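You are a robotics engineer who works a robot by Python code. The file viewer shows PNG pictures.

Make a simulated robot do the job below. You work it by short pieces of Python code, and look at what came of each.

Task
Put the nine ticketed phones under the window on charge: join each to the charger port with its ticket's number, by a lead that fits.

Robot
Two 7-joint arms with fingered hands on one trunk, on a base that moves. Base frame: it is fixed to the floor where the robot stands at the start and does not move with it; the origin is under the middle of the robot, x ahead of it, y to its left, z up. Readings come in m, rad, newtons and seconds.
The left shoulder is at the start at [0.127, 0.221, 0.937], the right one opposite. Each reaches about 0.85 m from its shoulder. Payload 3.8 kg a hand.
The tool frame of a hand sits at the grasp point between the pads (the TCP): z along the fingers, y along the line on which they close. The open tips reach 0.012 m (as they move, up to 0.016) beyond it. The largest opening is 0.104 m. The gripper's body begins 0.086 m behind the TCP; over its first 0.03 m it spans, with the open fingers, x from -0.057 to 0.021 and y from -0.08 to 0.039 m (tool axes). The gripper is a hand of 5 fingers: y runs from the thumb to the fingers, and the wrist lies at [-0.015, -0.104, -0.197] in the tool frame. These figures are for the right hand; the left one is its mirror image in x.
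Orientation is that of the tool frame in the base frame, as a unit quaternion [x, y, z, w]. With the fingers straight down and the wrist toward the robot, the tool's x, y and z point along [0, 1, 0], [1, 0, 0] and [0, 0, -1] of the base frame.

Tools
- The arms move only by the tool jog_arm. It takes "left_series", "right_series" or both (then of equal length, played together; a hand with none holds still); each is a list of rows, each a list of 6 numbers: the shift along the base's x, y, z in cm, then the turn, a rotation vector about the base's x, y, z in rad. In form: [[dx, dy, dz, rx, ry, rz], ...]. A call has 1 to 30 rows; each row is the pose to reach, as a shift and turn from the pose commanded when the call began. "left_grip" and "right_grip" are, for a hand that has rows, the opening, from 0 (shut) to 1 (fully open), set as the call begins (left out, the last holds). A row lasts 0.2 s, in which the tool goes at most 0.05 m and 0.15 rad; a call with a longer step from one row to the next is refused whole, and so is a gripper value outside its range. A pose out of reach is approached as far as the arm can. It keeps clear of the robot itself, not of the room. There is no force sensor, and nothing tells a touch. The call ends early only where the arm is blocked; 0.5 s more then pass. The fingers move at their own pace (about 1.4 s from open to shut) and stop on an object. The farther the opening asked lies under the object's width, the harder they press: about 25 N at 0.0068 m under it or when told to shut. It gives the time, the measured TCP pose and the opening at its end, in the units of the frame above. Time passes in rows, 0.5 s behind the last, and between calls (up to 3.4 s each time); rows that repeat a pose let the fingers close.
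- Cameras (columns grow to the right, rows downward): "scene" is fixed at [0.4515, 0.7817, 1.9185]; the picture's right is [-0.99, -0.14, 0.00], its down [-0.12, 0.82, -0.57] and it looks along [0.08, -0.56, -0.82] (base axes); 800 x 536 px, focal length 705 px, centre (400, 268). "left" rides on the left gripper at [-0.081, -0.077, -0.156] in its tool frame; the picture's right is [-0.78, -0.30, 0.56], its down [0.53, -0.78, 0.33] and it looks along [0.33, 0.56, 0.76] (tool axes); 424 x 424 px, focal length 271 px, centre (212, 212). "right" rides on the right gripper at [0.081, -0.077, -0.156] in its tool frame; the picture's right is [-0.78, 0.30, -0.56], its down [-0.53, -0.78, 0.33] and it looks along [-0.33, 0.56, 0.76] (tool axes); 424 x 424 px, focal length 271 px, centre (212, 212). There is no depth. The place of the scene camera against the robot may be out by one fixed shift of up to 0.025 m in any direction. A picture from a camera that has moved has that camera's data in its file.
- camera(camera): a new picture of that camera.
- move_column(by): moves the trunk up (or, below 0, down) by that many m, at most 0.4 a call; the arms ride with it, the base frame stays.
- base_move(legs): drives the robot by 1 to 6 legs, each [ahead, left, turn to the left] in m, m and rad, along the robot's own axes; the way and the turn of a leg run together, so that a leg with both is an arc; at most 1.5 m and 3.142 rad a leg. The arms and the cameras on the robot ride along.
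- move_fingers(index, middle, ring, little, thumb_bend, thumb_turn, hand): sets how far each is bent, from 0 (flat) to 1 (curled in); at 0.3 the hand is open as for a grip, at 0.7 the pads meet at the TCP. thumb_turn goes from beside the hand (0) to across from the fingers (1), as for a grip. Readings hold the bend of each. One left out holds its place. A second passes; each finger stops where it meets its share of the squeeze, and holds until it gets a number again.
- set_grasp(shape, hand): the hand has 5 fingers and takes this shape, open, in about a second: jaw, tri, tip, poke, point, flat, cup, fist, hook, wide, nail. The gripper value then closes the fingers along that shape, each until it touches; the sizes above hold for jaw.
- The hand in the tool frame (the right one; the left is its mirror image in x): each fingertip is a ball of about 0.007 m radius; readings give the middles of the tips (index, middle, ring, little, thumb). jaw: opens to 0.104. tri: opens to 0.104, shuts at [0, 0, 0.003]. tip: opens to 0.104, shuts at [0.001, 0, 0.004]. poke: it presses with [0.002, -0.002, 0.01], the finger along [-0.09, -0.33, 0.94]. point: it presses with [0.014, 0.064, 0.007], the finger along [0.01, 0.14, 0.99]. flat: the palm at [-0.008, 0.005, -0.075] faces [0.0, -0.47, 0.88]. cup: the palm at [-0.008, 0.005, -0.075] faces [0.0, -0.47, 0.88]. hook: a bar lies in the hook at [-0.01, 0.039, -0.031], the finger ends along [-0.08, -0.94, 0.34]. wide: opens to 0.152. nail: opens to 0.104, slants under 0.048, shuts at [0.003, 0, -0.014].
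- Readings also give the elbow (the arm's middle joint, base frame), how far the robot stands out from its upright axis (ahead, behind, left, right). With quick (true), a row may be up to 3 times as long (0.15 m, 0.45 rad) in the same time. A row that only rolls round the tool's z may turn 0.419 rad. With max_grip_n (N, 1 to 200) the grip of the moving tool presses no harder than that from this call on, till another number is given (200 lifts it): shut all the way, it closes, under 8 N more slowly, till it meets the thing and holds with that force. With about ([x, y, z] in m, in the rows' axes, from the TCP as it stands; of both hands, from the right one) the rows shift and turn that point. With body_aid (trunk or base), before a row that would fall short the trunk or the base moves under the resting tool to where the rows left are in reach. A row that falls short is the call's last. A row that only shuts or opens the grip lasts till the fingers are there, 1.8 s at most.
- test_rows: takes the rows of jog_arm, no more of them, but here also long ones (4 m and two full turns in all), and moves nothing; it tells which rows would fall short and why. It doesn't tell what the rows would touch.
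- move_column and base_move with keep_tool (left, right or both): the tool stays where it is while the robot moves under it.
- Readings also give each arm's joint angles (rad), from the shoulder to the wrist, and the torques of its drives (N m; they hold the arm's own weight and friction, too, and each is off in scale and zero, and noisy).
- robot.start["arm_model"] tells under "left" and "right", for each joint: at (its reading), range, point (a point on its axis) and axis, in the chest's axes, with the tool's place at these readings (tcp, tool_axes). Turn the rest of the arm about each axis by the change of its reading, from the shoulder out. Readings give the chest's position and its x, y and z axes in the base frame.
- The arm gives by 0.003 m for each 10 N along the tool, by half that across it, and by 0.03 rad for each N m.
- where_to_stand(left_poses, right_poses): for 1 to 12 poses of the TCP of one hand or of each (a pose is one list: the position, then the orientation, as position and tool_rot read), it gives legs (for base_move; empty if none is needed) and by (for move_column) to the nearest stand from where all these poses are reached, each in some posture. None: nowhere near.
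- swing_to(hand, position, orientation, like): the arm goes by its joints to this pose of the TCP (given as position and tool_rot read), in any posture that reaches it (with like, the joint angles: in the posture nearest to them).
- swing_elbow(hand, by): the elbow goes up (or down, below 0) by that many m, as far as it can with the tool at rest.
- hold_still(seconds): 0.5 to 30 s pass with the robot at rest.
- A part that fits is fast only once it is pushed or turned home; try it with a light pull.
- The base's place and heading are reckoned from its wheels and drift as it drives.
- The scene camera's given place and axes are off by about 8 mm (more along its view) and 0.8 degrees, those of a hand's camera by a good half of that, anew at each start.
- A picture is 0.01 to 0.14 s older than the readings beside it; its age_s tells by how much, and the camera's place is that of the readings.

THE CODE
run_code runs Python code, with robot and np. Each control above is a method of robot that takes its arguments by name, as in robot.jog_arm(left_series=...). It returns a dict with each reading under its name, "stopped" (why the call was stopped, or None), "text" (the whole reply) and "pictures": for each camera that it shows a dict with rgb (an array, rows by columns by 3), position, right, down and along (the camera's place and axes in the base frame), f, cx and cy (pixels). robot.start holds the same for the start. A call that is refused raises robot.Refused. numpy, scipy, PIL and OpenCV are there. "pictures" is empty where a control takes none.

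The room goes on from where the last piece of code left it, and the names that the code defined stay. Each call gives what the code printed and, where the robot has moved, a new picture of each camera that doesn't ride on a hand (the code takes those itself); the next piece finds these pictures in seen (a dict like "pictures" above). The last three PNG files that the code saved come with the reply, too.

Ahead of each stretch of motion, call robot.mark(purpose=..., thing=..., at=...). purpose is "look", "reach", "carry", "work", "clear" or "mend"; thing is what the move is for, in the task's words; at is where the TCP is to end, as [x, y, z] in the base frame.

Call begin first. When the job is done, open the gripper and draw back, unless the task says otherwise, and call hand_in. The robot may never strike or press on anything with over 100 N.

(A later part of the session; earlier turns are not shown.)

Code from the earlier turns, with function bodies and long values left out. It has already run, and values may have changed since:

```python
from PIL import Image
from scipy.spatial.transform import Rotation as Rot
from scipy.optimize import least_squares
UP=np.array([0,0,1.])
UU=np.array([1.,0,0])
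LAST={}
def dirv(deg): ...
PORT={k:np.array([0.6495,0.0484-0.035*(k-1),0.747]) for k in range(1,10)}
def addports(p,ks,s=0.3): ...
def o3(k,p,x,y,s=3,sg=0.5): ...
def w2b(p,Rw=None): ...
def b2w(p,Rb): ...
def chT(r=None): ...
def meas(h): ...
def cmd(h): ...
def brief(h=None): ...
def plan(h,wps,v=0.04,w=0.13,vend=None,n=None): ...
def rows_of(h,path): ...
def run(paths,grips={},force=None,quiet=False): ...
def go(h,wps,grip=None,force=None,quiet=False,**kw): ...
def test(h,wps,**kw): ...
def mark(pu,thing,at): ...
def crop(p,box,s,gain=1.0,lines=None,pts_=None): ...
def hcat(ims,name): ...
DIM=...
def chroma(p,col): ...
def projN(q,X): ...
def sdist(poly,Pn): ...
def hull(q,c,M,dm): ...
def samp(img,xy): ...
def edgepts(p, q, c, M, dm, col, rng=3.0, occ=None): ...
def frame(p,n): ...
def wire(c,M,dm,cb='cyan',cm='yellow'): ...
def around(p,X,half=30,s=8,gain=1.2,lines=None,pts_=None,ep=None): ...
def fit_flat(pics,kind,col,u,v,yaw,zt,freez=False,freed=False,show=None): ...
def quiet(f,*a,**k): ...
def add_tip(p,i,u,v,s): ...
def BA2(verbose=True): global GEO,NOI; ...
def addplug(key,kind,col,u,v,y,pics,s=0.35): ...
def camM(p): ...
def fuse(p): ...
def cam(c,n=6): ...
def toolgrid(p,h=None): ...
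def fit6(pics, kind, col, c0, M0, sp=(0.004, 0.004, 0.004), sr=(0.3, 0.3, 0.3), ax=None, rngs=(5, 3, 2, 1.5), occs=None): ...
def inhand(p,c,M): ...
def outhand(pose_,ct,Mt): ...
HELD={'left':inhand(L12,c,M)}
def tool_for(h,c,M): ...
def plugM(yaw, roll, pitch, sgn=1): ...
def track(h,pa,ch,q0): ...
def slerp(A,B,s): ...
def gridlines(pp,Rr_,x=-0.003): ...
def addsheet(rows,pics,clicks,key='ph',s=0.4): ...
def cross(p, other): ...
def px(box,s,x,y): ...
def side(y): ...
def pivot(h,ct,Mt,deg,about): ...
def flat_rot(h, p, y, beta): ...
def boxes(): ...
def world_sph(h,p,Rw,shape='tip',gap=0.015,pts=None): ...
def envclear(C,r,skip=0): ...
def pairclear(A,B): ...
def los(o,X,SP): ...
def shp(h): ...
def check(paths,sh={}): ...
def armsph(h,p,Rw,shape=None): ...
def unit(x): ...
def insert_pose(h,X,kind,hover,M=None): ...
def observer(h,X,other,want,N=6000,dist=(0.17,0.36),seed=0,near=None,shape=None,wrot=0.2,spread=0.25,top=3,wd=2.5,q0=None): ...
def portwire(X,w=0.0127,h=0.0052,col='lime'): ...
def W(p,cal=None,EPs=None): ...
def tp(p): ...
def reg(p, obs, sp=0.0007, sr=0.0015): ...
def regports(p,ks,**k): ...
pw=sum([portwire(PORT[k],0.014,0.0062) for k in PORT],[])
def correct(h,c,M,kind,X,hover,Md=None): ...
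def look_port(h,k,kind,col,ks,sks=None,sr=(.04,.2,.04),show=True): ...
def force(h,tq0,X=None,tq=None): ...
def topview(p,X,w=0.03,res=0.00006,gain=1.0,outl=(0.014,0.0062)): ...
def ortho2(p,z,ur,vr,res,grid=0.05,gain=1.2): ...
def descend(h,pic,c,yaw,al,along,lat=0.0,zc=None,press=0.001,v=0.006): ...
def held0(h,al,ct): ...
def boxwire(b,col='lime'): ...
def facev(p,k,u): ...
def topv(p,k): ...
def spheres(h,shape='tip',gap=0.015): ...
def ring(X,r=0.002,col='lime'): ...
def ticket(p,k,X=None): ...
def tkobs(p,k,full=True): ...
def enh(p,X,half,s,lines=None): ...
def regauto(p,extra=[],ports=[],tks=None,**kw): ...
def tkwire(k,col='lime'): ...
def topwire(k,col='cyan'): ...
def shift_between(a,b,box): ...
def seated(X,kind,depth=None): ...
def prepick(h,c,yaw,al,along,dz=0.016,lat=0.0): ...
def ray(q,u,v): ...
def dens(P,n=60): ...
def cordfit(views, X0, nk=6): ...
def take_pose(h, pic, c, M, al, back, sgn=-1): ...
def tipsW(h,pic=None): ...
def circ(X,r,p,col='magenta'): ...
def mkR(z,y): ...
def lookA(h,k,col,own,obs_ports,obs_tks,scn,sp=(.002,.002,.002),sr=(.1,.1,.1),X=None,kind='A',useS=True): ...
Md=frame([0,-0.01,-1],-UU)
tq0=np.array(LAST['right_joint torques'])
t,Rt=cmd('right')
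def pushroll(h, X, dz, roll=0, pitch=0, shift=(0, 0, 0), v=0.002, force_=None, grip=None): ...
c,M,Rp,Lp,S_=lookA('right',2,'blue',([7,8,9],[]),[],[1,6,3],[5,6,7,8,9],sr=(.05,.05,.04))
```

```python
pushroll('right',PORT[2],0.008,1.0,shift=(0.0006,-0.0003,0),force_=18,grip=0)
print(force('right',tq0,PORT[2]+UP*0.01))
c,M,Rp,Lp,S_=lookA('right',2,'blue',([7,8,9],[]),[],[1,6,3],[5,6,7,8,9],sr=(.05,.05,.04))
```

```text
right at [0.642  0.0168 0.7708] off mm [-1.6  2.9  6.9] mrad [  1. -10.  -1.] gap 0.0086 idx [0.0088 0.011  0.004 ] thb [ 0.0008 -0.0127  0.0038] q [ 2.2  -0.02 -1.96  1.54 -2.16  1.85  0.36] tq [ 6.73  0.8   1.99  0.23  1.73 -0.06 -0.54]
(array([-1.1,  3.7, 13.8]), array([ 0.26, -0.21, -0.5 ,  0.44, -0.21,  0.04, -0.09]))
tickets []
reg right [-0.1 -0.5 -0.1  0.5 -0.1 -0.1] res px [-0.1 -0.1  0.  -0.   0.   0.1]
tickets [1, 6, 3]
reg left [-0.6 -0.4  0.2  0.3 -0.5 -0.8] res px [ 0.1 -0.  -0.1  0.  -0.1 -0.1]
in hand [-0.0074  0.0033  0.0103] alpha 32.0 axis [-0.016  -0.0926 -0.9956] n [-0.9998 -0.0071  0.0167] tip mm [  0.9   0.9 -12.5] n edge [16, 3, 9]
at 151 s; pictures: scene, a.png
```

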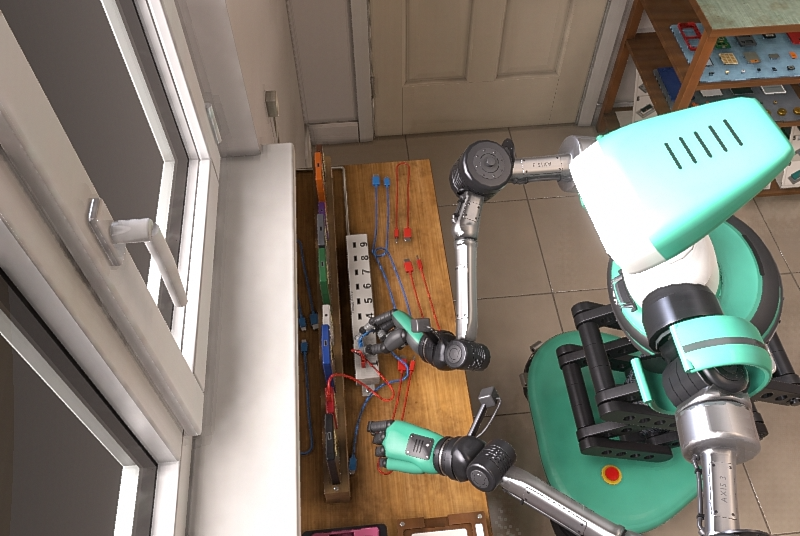

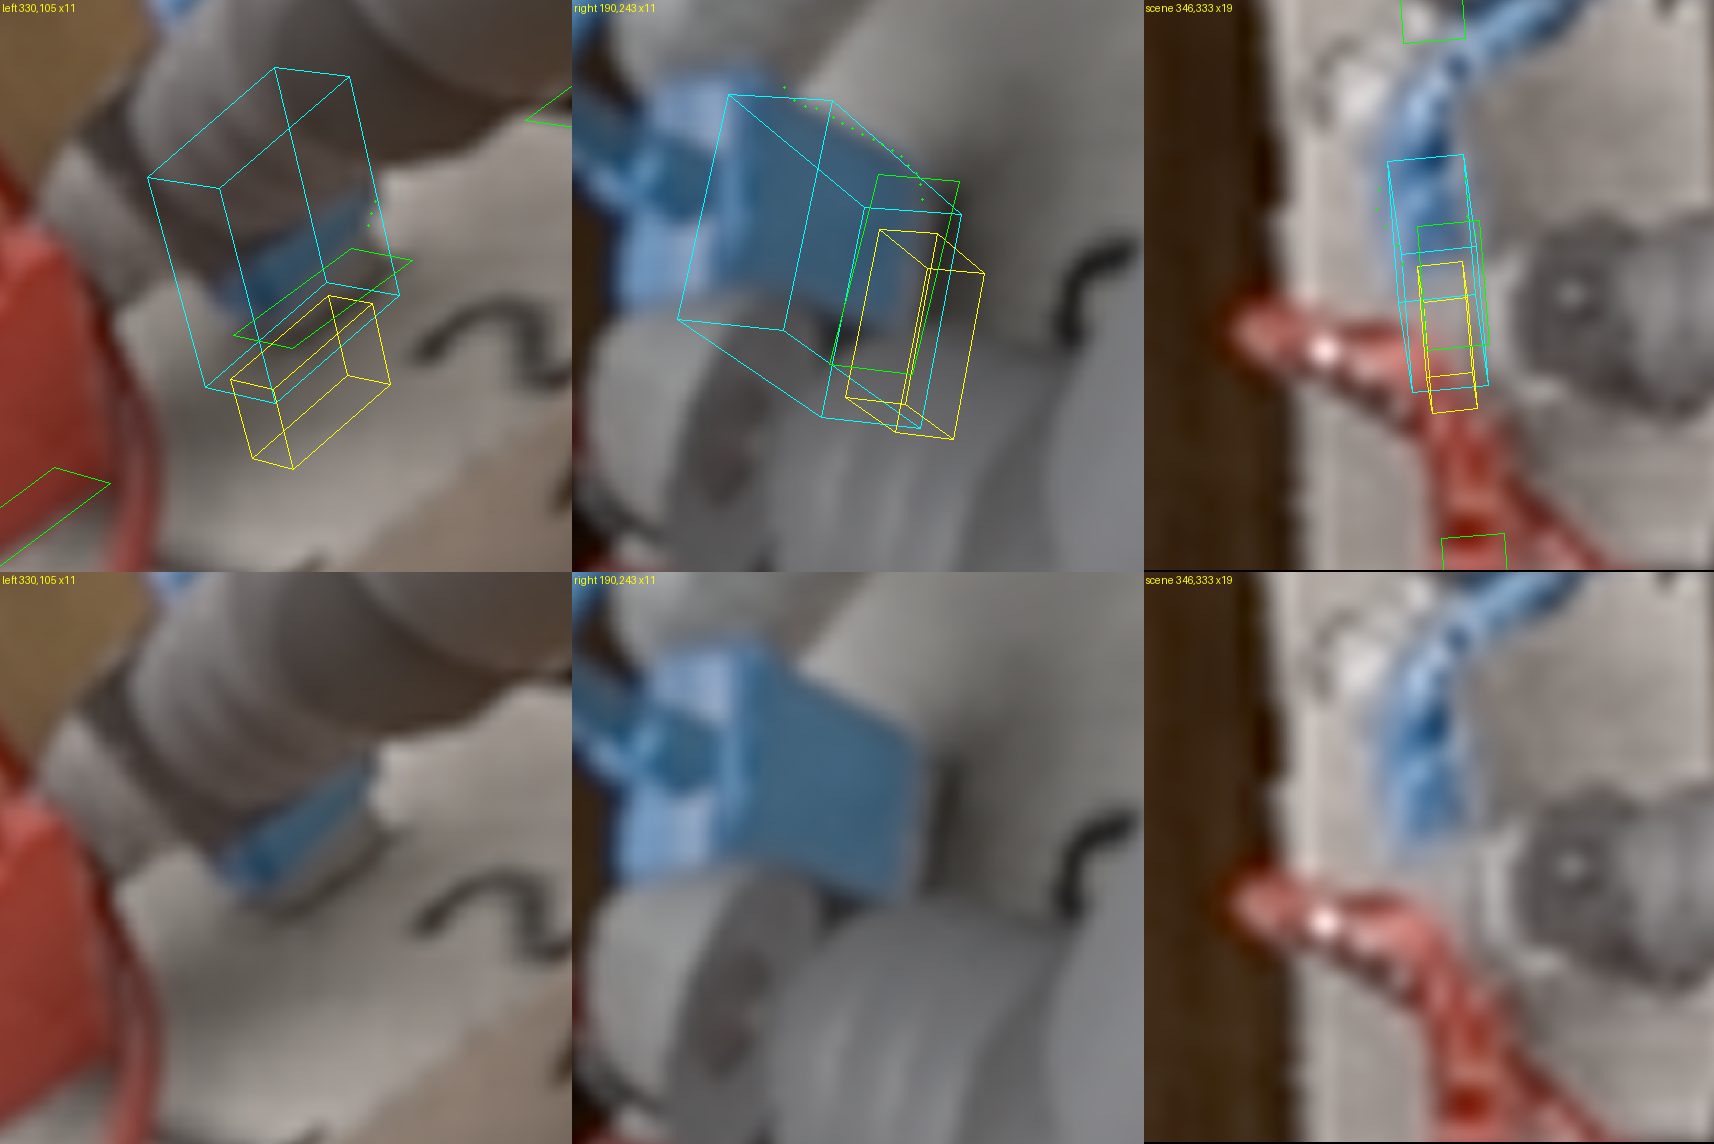

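```python
def fitseat(pics,kind,col,X,depth,tilt=(0,0),rngs=(5,3,2,1.5),sl=0.0005):
    # plug whose shell passes through X; free: depth, tilts, small yaw
    dm=DIM[kind];qs=[W(p) for p in pics];x=np.array([depth,np.radians(tilt[0]),np.radians(tilt[1]),0,0,0]);l=dm['L']/2+dm['ml']
    def un(x):
        M=Rot.from_euler('xyz',[-x[1],x[2],x[3]]).as_matrix()@frame(-UP,-UU);return X+[x[4],x[5],0]+M[:,0]*(x[0]-l),M
    for rng in rngs:
        c,M=un(x);E=[edgepts(p,q,c,M,dm,col,rng) for p,q in zip(pics,qs)];fs=max(0.35,rng/4)
        def f(x):
            c,M=un(x);r=[]
            for q,e in zip(qs,E):
                if len(e):
                    po,rr=hull(q,c,M,dm);d=(sdist(po,e)-rr)/fs;r.append(np.sign(d)*np.sqrt(np.log1p(d*d))*0.7)
            return np.concatenate(r+[x[1:3]/0.2,x[3:4]/0.05,x[4:]/sl])
        x=least_squares(lambda y:f(y-1),x+1,x_scale=[.001,.03,.03,.03,.001,.001],diff_step=2e-5).x-1
    c,M=un(x);print('depth %.1f top->+v %.1f top->wall %.1f yaw %.1f'%(x[0]*1e3,*np.degrees(x[1:4])),'lat',np.round(x[4:]*1e3,1),[len(e) for e in E]);return c,M,E
def show3(pics,c,M,kind,E,name='a.png',extra=None):
    dm=DIM[kind];Xc=c+M[:,0]*0.006;V=[(p,15 if p['cam']=='scene' else 26,19 if p['cam']=='scene' else 11,e) for p,e in zip(pics,list(E)+[None]*3)]
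    top=[around(p,Xc,hf,s,1.5,wire(c,M,dm)+(pw if extra is None else extra),None,e) for p,hf,s,e in V];bot=[around(p,Xc,hf,s,1.6) for p,hf,s,e in V]
    im=Image.new('RGB',(sum(i.width for i in top),2*top[0].height));x0=0
    for a,b in zip(top,bot): im.paste(a,(x0,0));im.paste(b,(x0,top[0].height));x0+=a.width
    im.save(name)
c,M,E=fitseat([Lp,Rp,S_],'A','blue',PORT[2],0.005,(0,8));show3([Lp,Rp,S_],c,M,'A',E)
```

```text
depth 4.2 top->+v 11.4 top->wall 7.2 yaw -0.9 lat [-0.4  0.6] [17, 49, 13]
at 151 s; pictures: a.png
```

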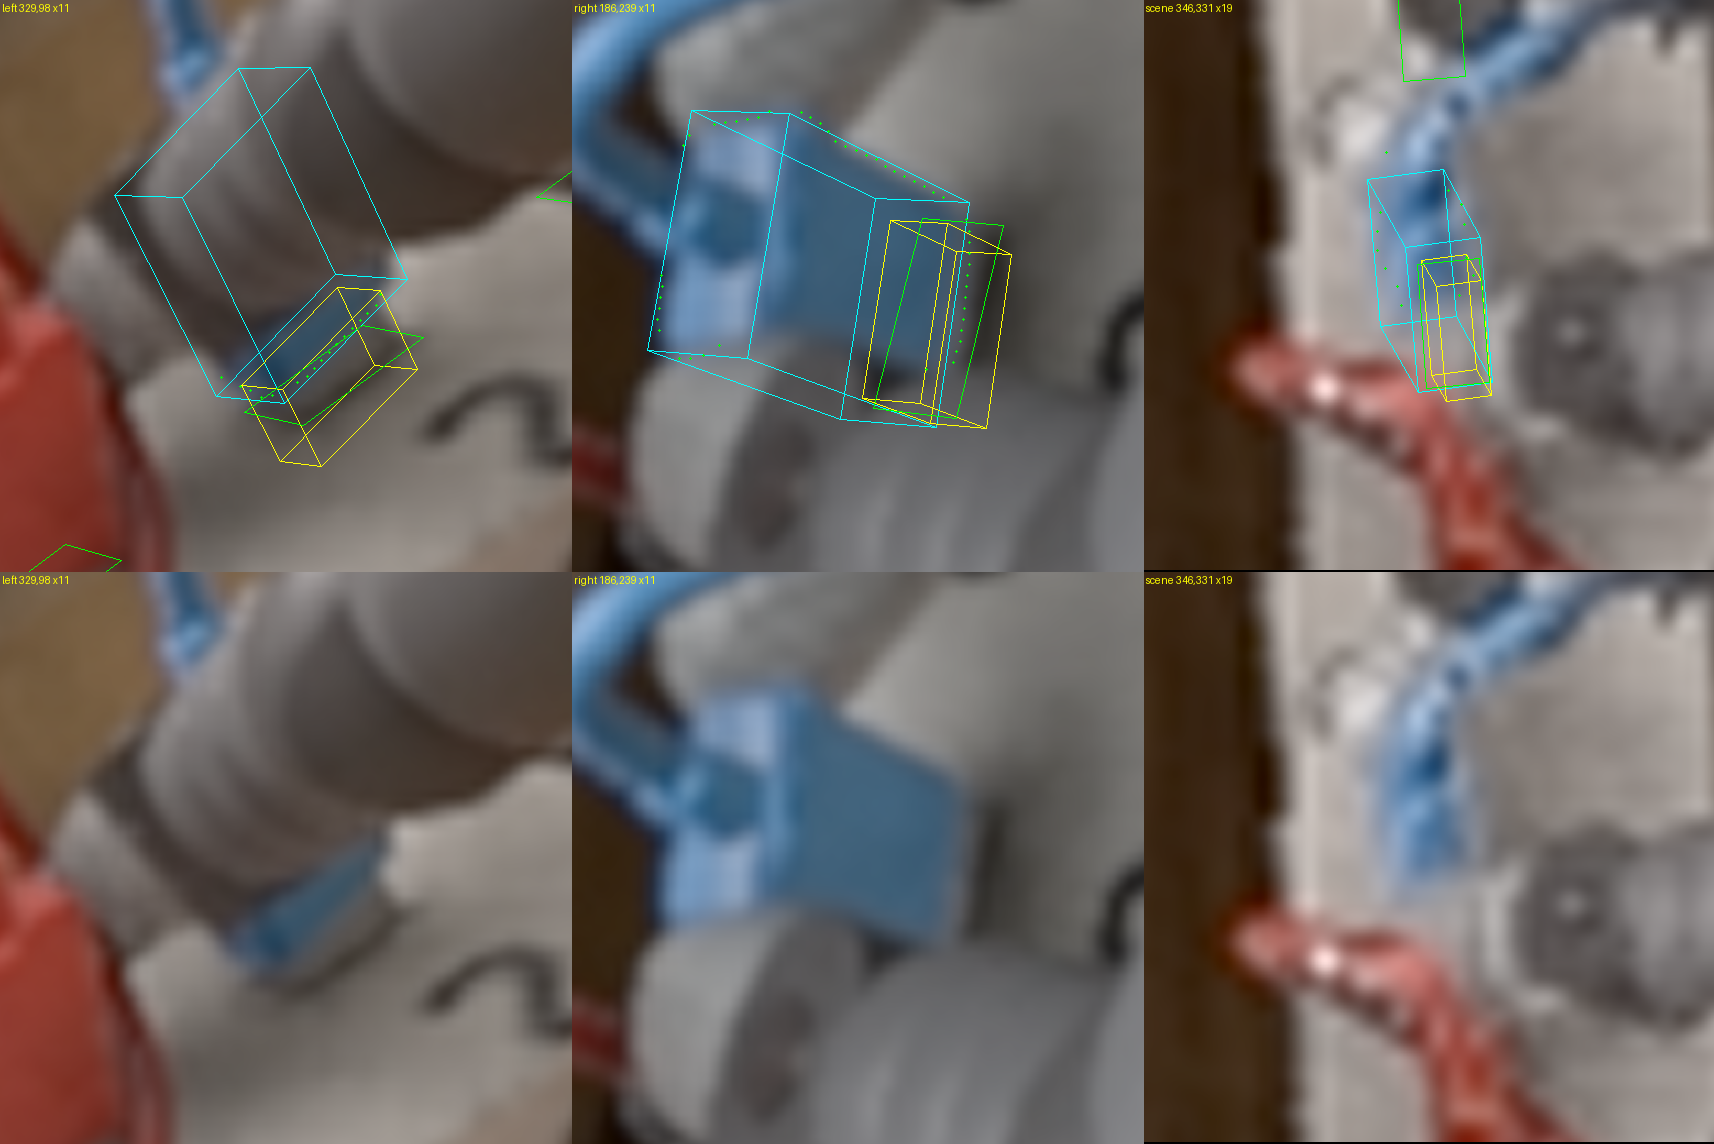

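```python
def lookS(h,k,col,own,obs_tks,scn,depth,tilt=(0,0),obs_ports=[]):
    o='left' if h=='right' else 'right';P=cam(h);O=cam(o);S_=cam('scene')
    quiet(regauto,P,ports=own[0],tks=own[1]);quiet(regauto,O,ports=obs_ports,tks=obs_tks)
    if scn: quiet(regports,S_,scn,sp=0.001,sr=0.0001)
    c,M,E=fitseat([O,P,S_],'A',col,PORT[k],depth,tilt);show3([O,P,S_],c,M,'A',E);return c,M,P,O,S_
pushroll('right',PORT[2],0.0,-8.0,-2.0,shift=(-0.0016,-0.0003,0))
print(force('right',tq0,PORT[2]+UP*0.015))
c,M,Rp,Lp,S_=lookS('right',2,'blue',([7,8,9],[]),[1,6,3],[5,6,7,8,9],0.007)
```

```text
right at [0.6404 0.0147 0.7718] off mm [-1.   3.1  8. ] mrad [-1. -9. -0.] gap 0.0085 idx [0.0088 0.011  0.004 ] thb [-0.0004 -0.0127  0.0041] q [ 2.2   0.06 -1.92  1.63 -2.19  1.8   0.47] tq [ 6.96  0.77  2.74  0.16  1.64  0.07 -0.42]
(array([-0.2,  2.6, 12.1]), array([-0.25,  0.38, -0.02,  0.33, -0.14,  0.01, -0.02]))
depth 4.1 top->+v 5.2 top->wall 3.6 yaw -1.1 lat [-0.8  0.5] [20, 48, 13]
at 152 s; pictures: scene, a.png
```

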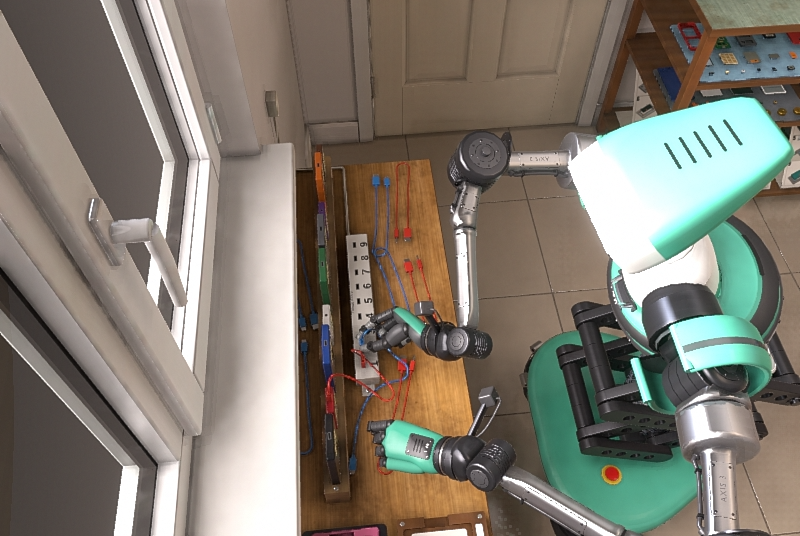

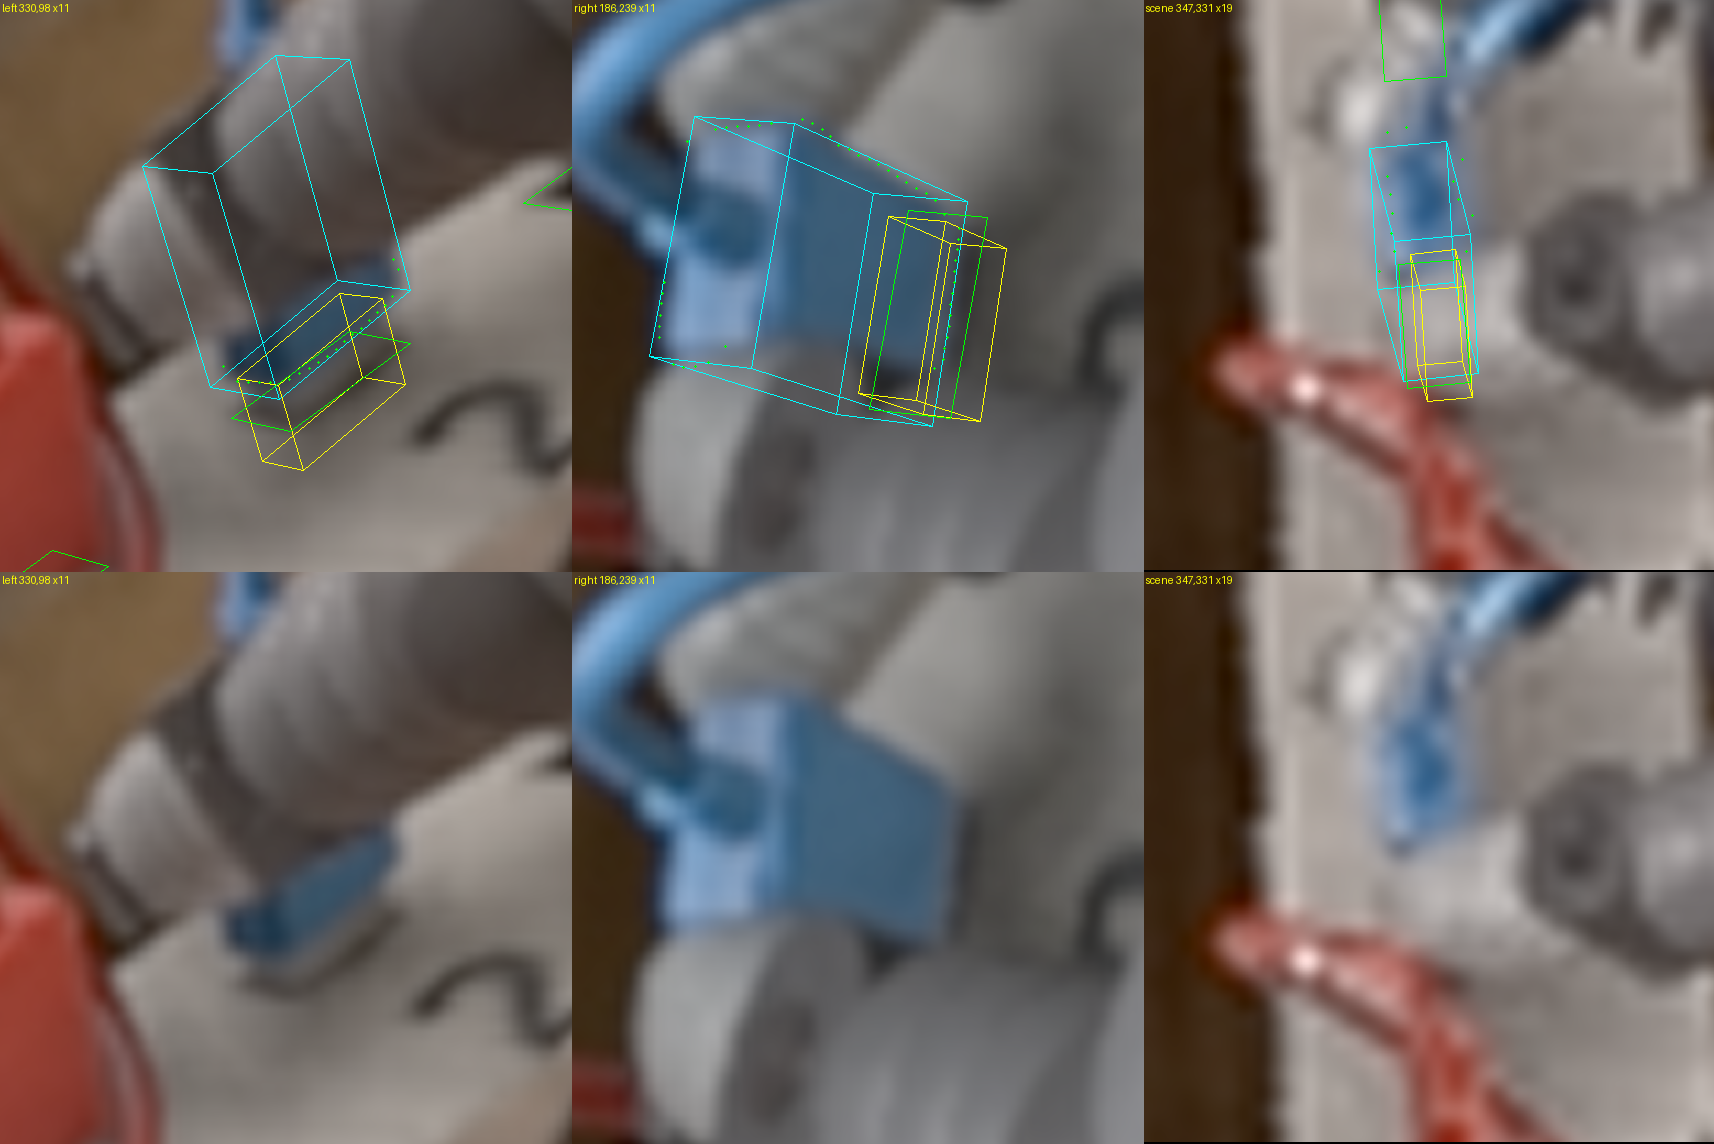

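```python
pm,Rm=meas('right');dR=Rot.from_euler('x',4,degrees=True)
sp_=world_sph('right',pm-UP*0.0045,dR*Rm,'tip',0.012);print(envclear(*sp_,5),sp_[0][6:9])
pushroll('right',PORT[2],0.0015,-4.0,-1.0,shift=(-0.0009,-0.0005,0))
print(force('right',tq0,PORT[2]+UP*0.015))
c,M,Rp,Lp,S_=lookS('right',2,'blue',([7,8,9],[]),[1,6,3],[5,6,7,8,9],0.007)
```

```text
(0.0047, 6, 'charger') [[ 0.6157 -0.0048  0.7633]
 [ 0.6043  0.0021  0.752 ]
 [ 0.5889  0.0114  0.7464]]
right at [0.64   0.0126 0.7686] off mm [-0.3  2.5  6.5] mrad [  3. -11.  -5.] gap 0.0085 idx [0.0088 0.011  0.004 ] thb [ 0.0012 -0.0121  0.0037] q [ 2.19  0.1  -1.91  1.68 -2.21  1.77  0.53] tq [ 6.57 -0.09  2.73  1.12  1.62 -0.05 -0.45]
(array([ 1.5,  1.3, 11.9]), array([-0.43,  0.51, -0.23,  0.66, -0.32,  0.02, -0.01]))
depth 6.4 top->+v -4.0 top->wall 1.3 yaw -0.1 lat [-0.7  0.4] [24, 47, 12]
at 153 s; pictures: scene, a.png
```

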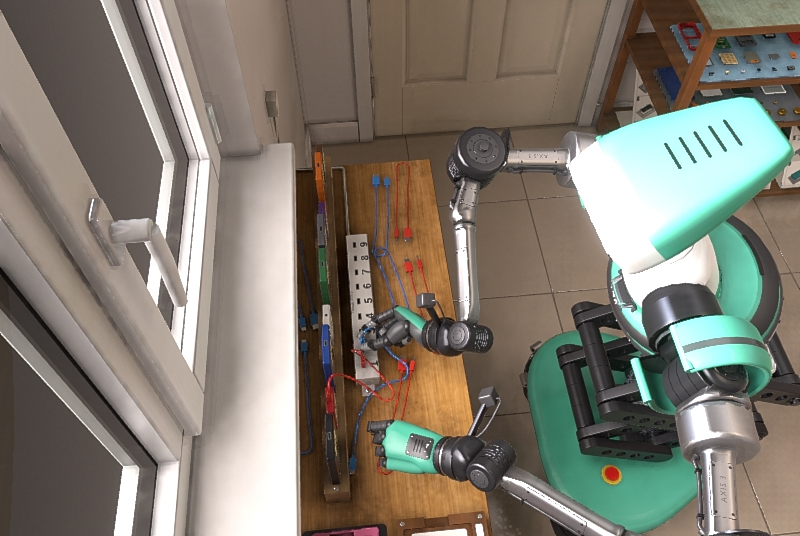

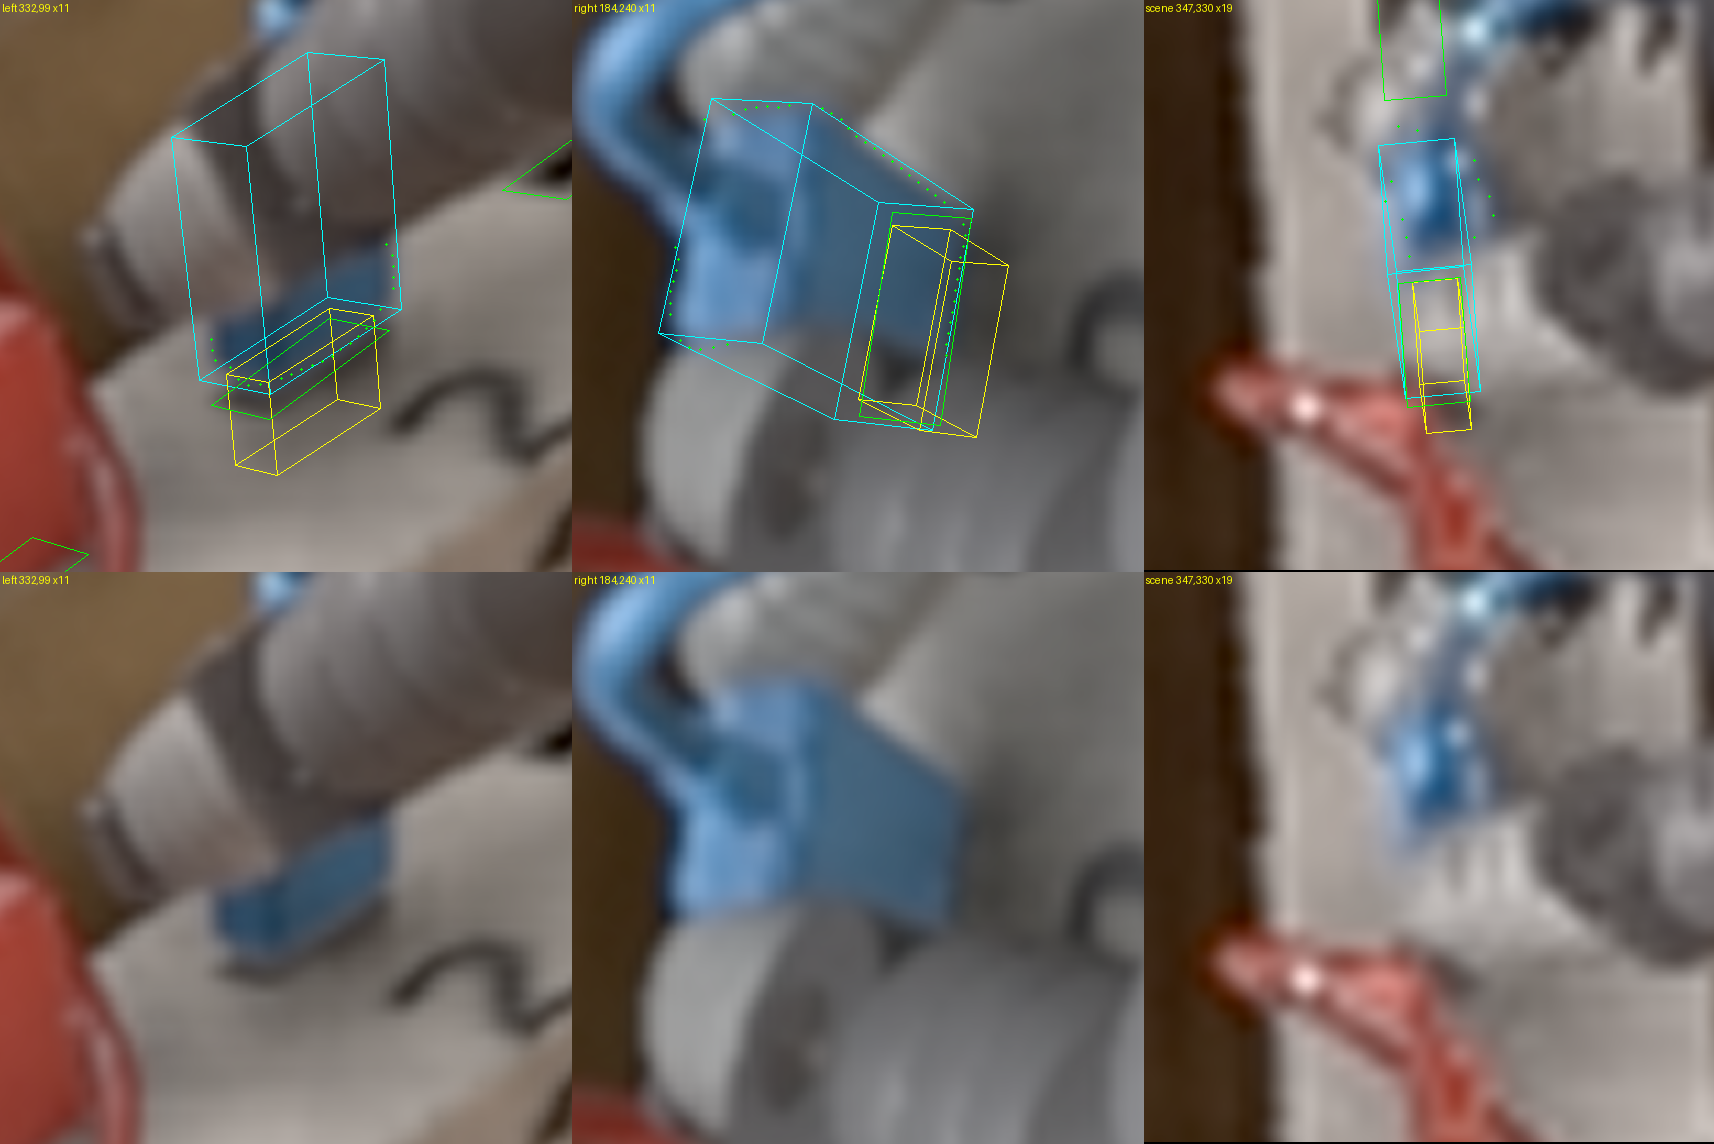

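```python
pushroll('right',PORT[2],0.003,1.5,0,shift=(0.0,0.0003,0))
print(force('right',tq0,PORT[2]+UP*0.015))
c,M,Rp,Lp,S_=lookS('right',2,'blue',([7,8,9],[]),[1,6,3],[5,6,7,8,9],0.008)
```

```text
right at [0.6392 0.012  0.7677] off mm [-1.2  1.2  8.6] mrad [  7. -11.  -3.] gap 0.0085 idx [0.0088 0.011  0.004 ] thb [ 0.0012 -0.0121  0.0037] q [ 2.18  0.09 -1.92  1.66 -2.22  1.78  0.52] tq [ 6.58 -0.44  2.22  0.59  1.72 -0.18 -0.48]
(array([ 0.2,  1.4, 13.1]), array([-0.04, -0.16, -0.45,  0.38, -0.24,  0.05, -0.02]))
depth 8.2 top->+v -0.1 top->wall 3.2 yaw 0.5 lat [-0.8  0.6] [23, 50, 13]
at 154 s; pictures: scene, a.png
```

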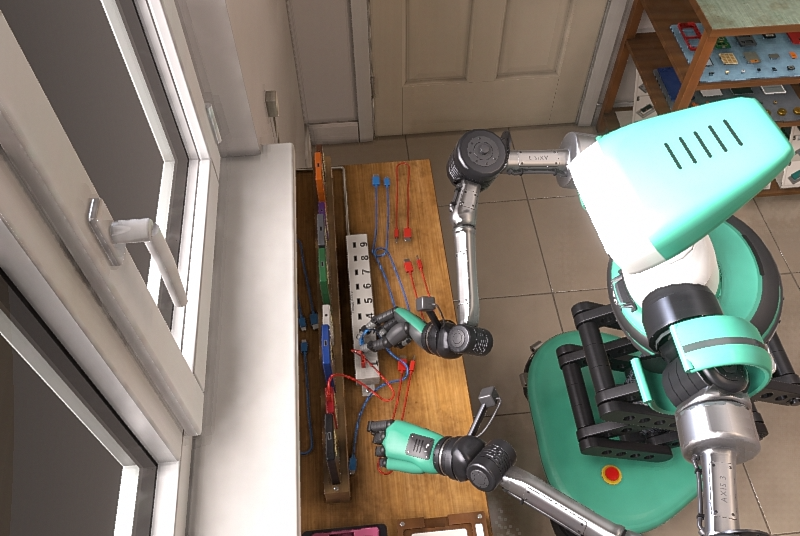

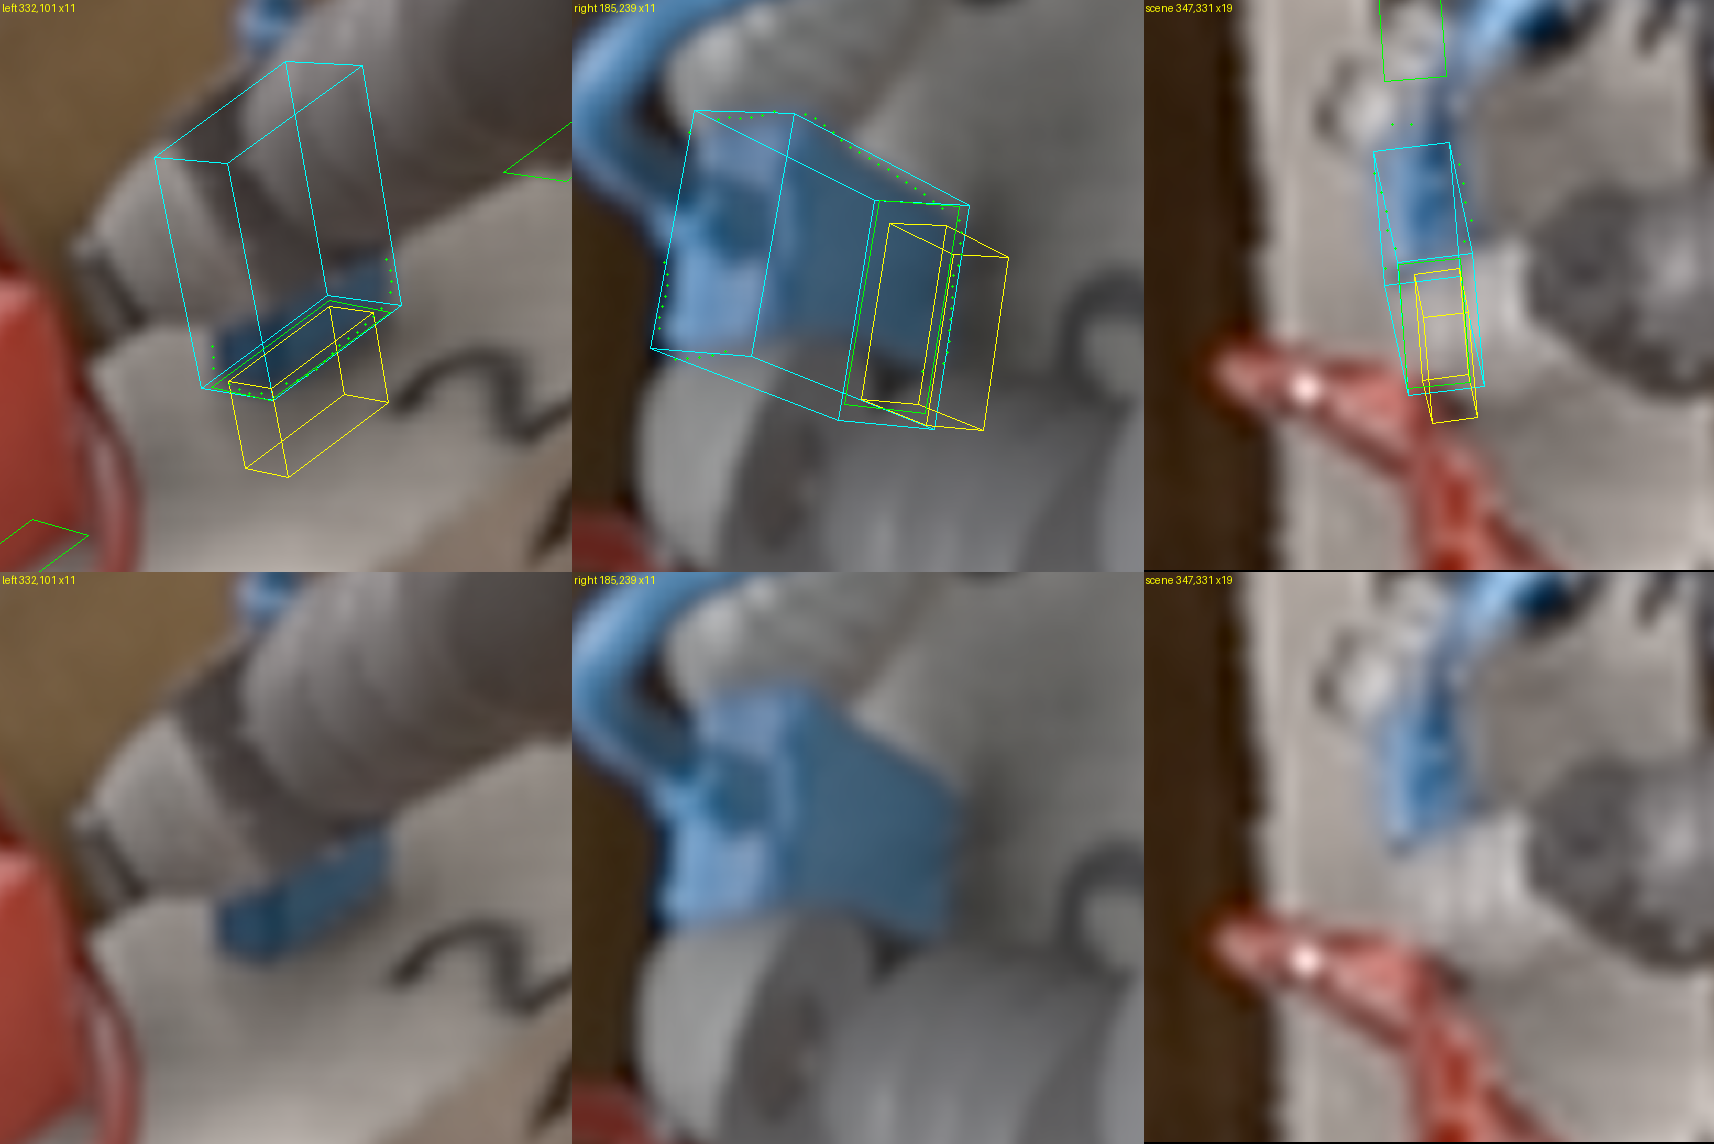

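```python
pushroll('right',PORT[2],0.0025,0,0,shift=(-0.0005,0,0))
print(force('right',tq0,PORT[2]+UP*0.015))
c,M,Rp,Lp,S_=lookS('right',2,'blue',([7,8,9],[]),[1,6,3],[5,6,7,8,9],0.008)
pushroll('right',PORT[2],-0.0165,3,1,shift=(0.002,0.0008,0),v=0.004)
print(force('right',tq0,PORT[2]+UP*0.015))
c,M,Rp,Lp,S_=lookS('right',2,'blue',([7,8,9],[]),[1,6,3],[5,6,7,8,9],0.008)
```

```text
right at [0.64   0.0133 0.7648] off mm [0.1 2.5 8.2] mrad [  7. -16.  -1.] gap 0.0085 idx [0.0106 0.0109 0.004 ] thb [ 0.0012 -0.0121  0.0037] q [ 2.18  0.09 -1.92  1.66 -2.22  1.78  0.52] tq [ 4.99 -0.68  1.32  1.32  2.29 -0.41 -0.53]
(array([ 1.1,  1.5, 15.8]), array([-0.03, -0.13, -0.59,  0.55, -0.3 ,  0.03,  0.03]))
depth 8.3 top->+v -1.8 top->wall 1.2 yaw 2.9 lat [-0.9  0.5] [21, 49, 13]
right at [0.6434 0.012  0.7728] off mm [ 1.4  0.  -0.6] mrad [ 1. -2.  4.] gap 0.0071 idx [0.0005 0.0124 0.0034] thb [-0.0052 -0.0106  0.0033] q [ 2.2   0.07 -1.92  1.64 -2.19  1.8   0.45] tq [13.8  -0.3   6.93  0.16 -0.51  0.59 -0.06]
(array([ 2. , -0.6, -0.9]), array([ 0.21,  0.73, -0.21,  0.66, -0.14, -0.08,  0.  ]))
depth 8.4 top->+v 0.0 top->wall 1.0 yaw 0.7 lat [-0.9  0.1] [26, 39, 12]
at 156 s; pictures: scene, a.png
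```

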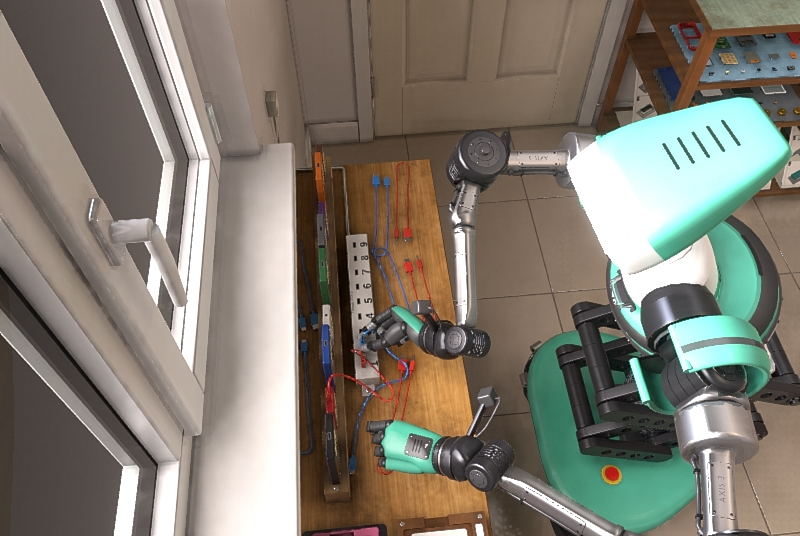

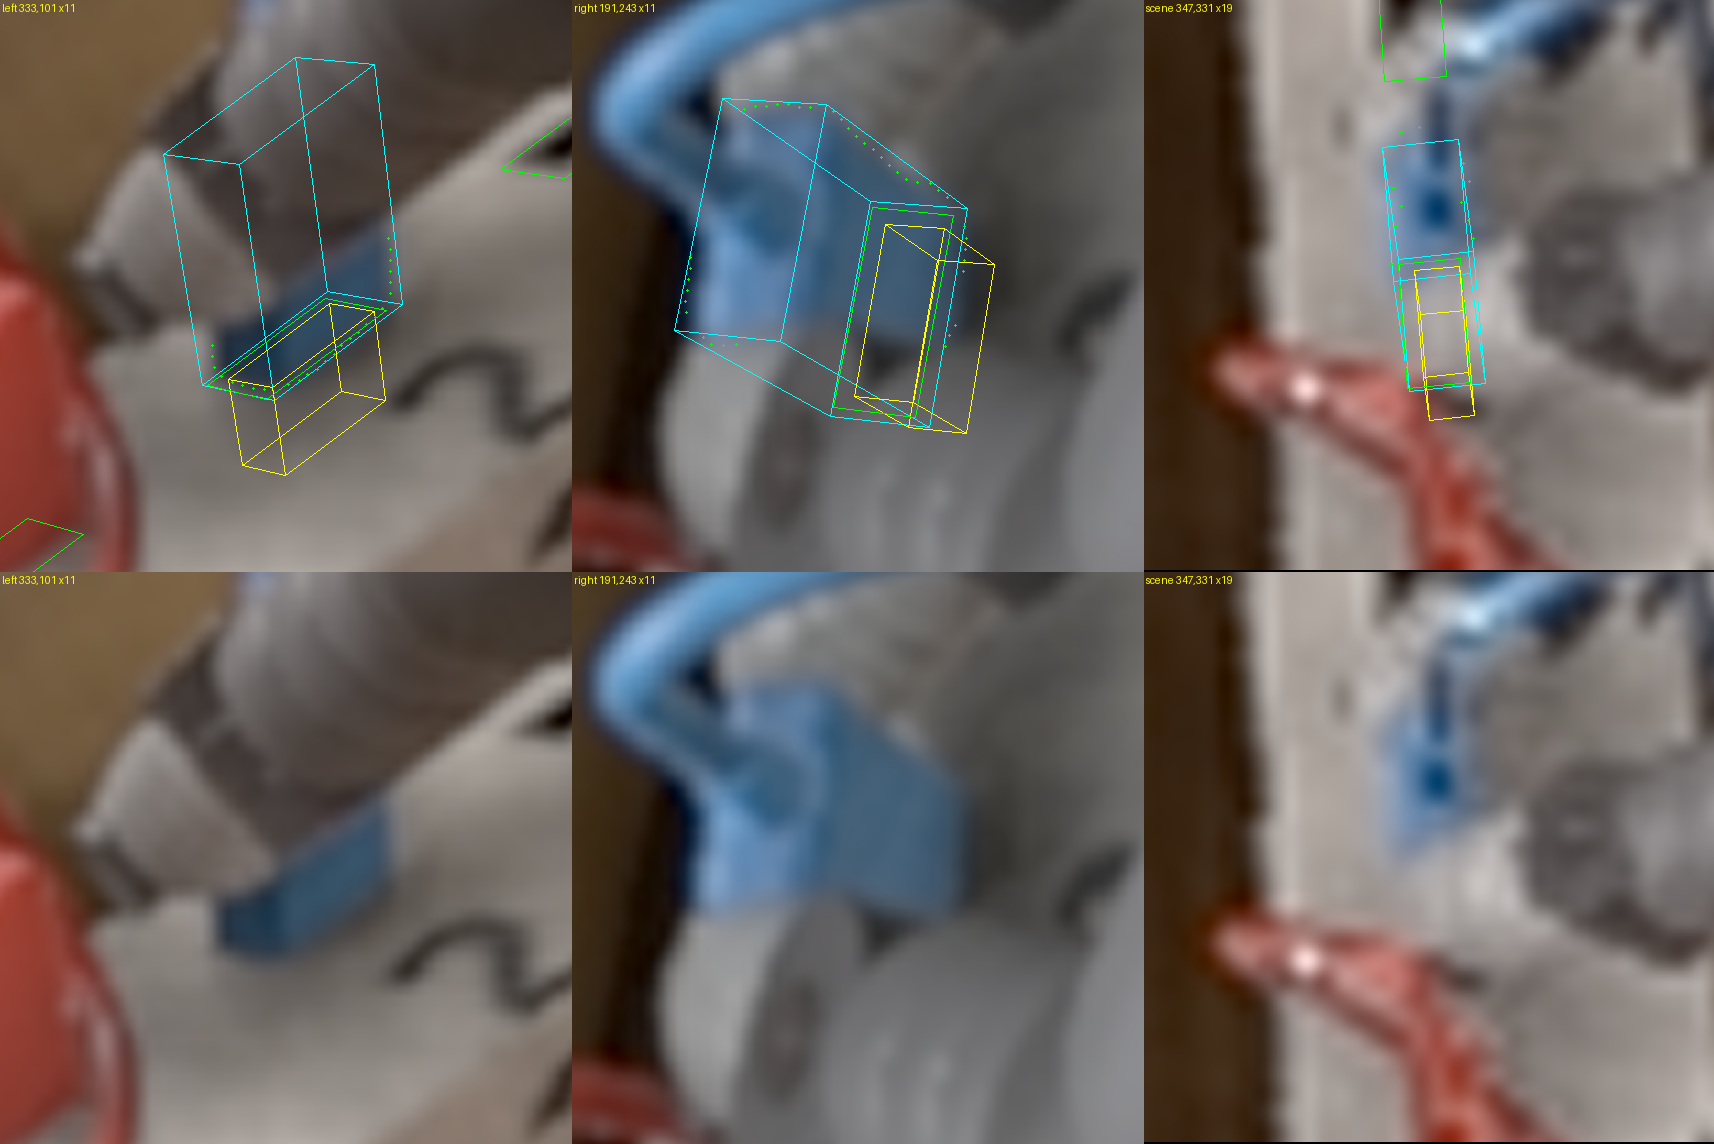

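```python
pushroll('right',PORT[2],-0.0035,0,0,shift=(0.001,0,0),v=0.004)
print(force('right',tq0,PORT[2]+UP*0.015))
c,M,Rp,Lp,S_=lookS('right',2,'blue',([7,8,9],[]),[1,6,3],[5,6,7,8,9],0.008)
hcat([crop(Lp,(0,0,424,424),2,1.2),crop(Rp,(0,0,424,424),2,1.2)],'b.png')
```

```text
right at [0.6436 0.0125 0.7738] off mm [ 0.6  0.6 -3.1] mrad [0. 3. 4.] gap 0.007 idx [0.0005 0.0124 0.0034] thb [-0.0063 -0.0112  0.0034] q [ 2.21  0.07 -1.92  1.63 -2.18  1.8   0.44] tq [17.43 -0.25  8.94 -1.81 -1.82  1.42  0.2 ]
(array([ 0.9, -0.1, -8.3]), array([-0.19, -0.08,  0.01, -0.01, -0.04,  0.03, -0.  ]))
depth 8.5 top->+v 0.9 top->wall 4.2 yaw -0.1 lat [-0.6  0.4] [26, 42, 13]
at 157 s; pictures: scene, a.png, b.png
```

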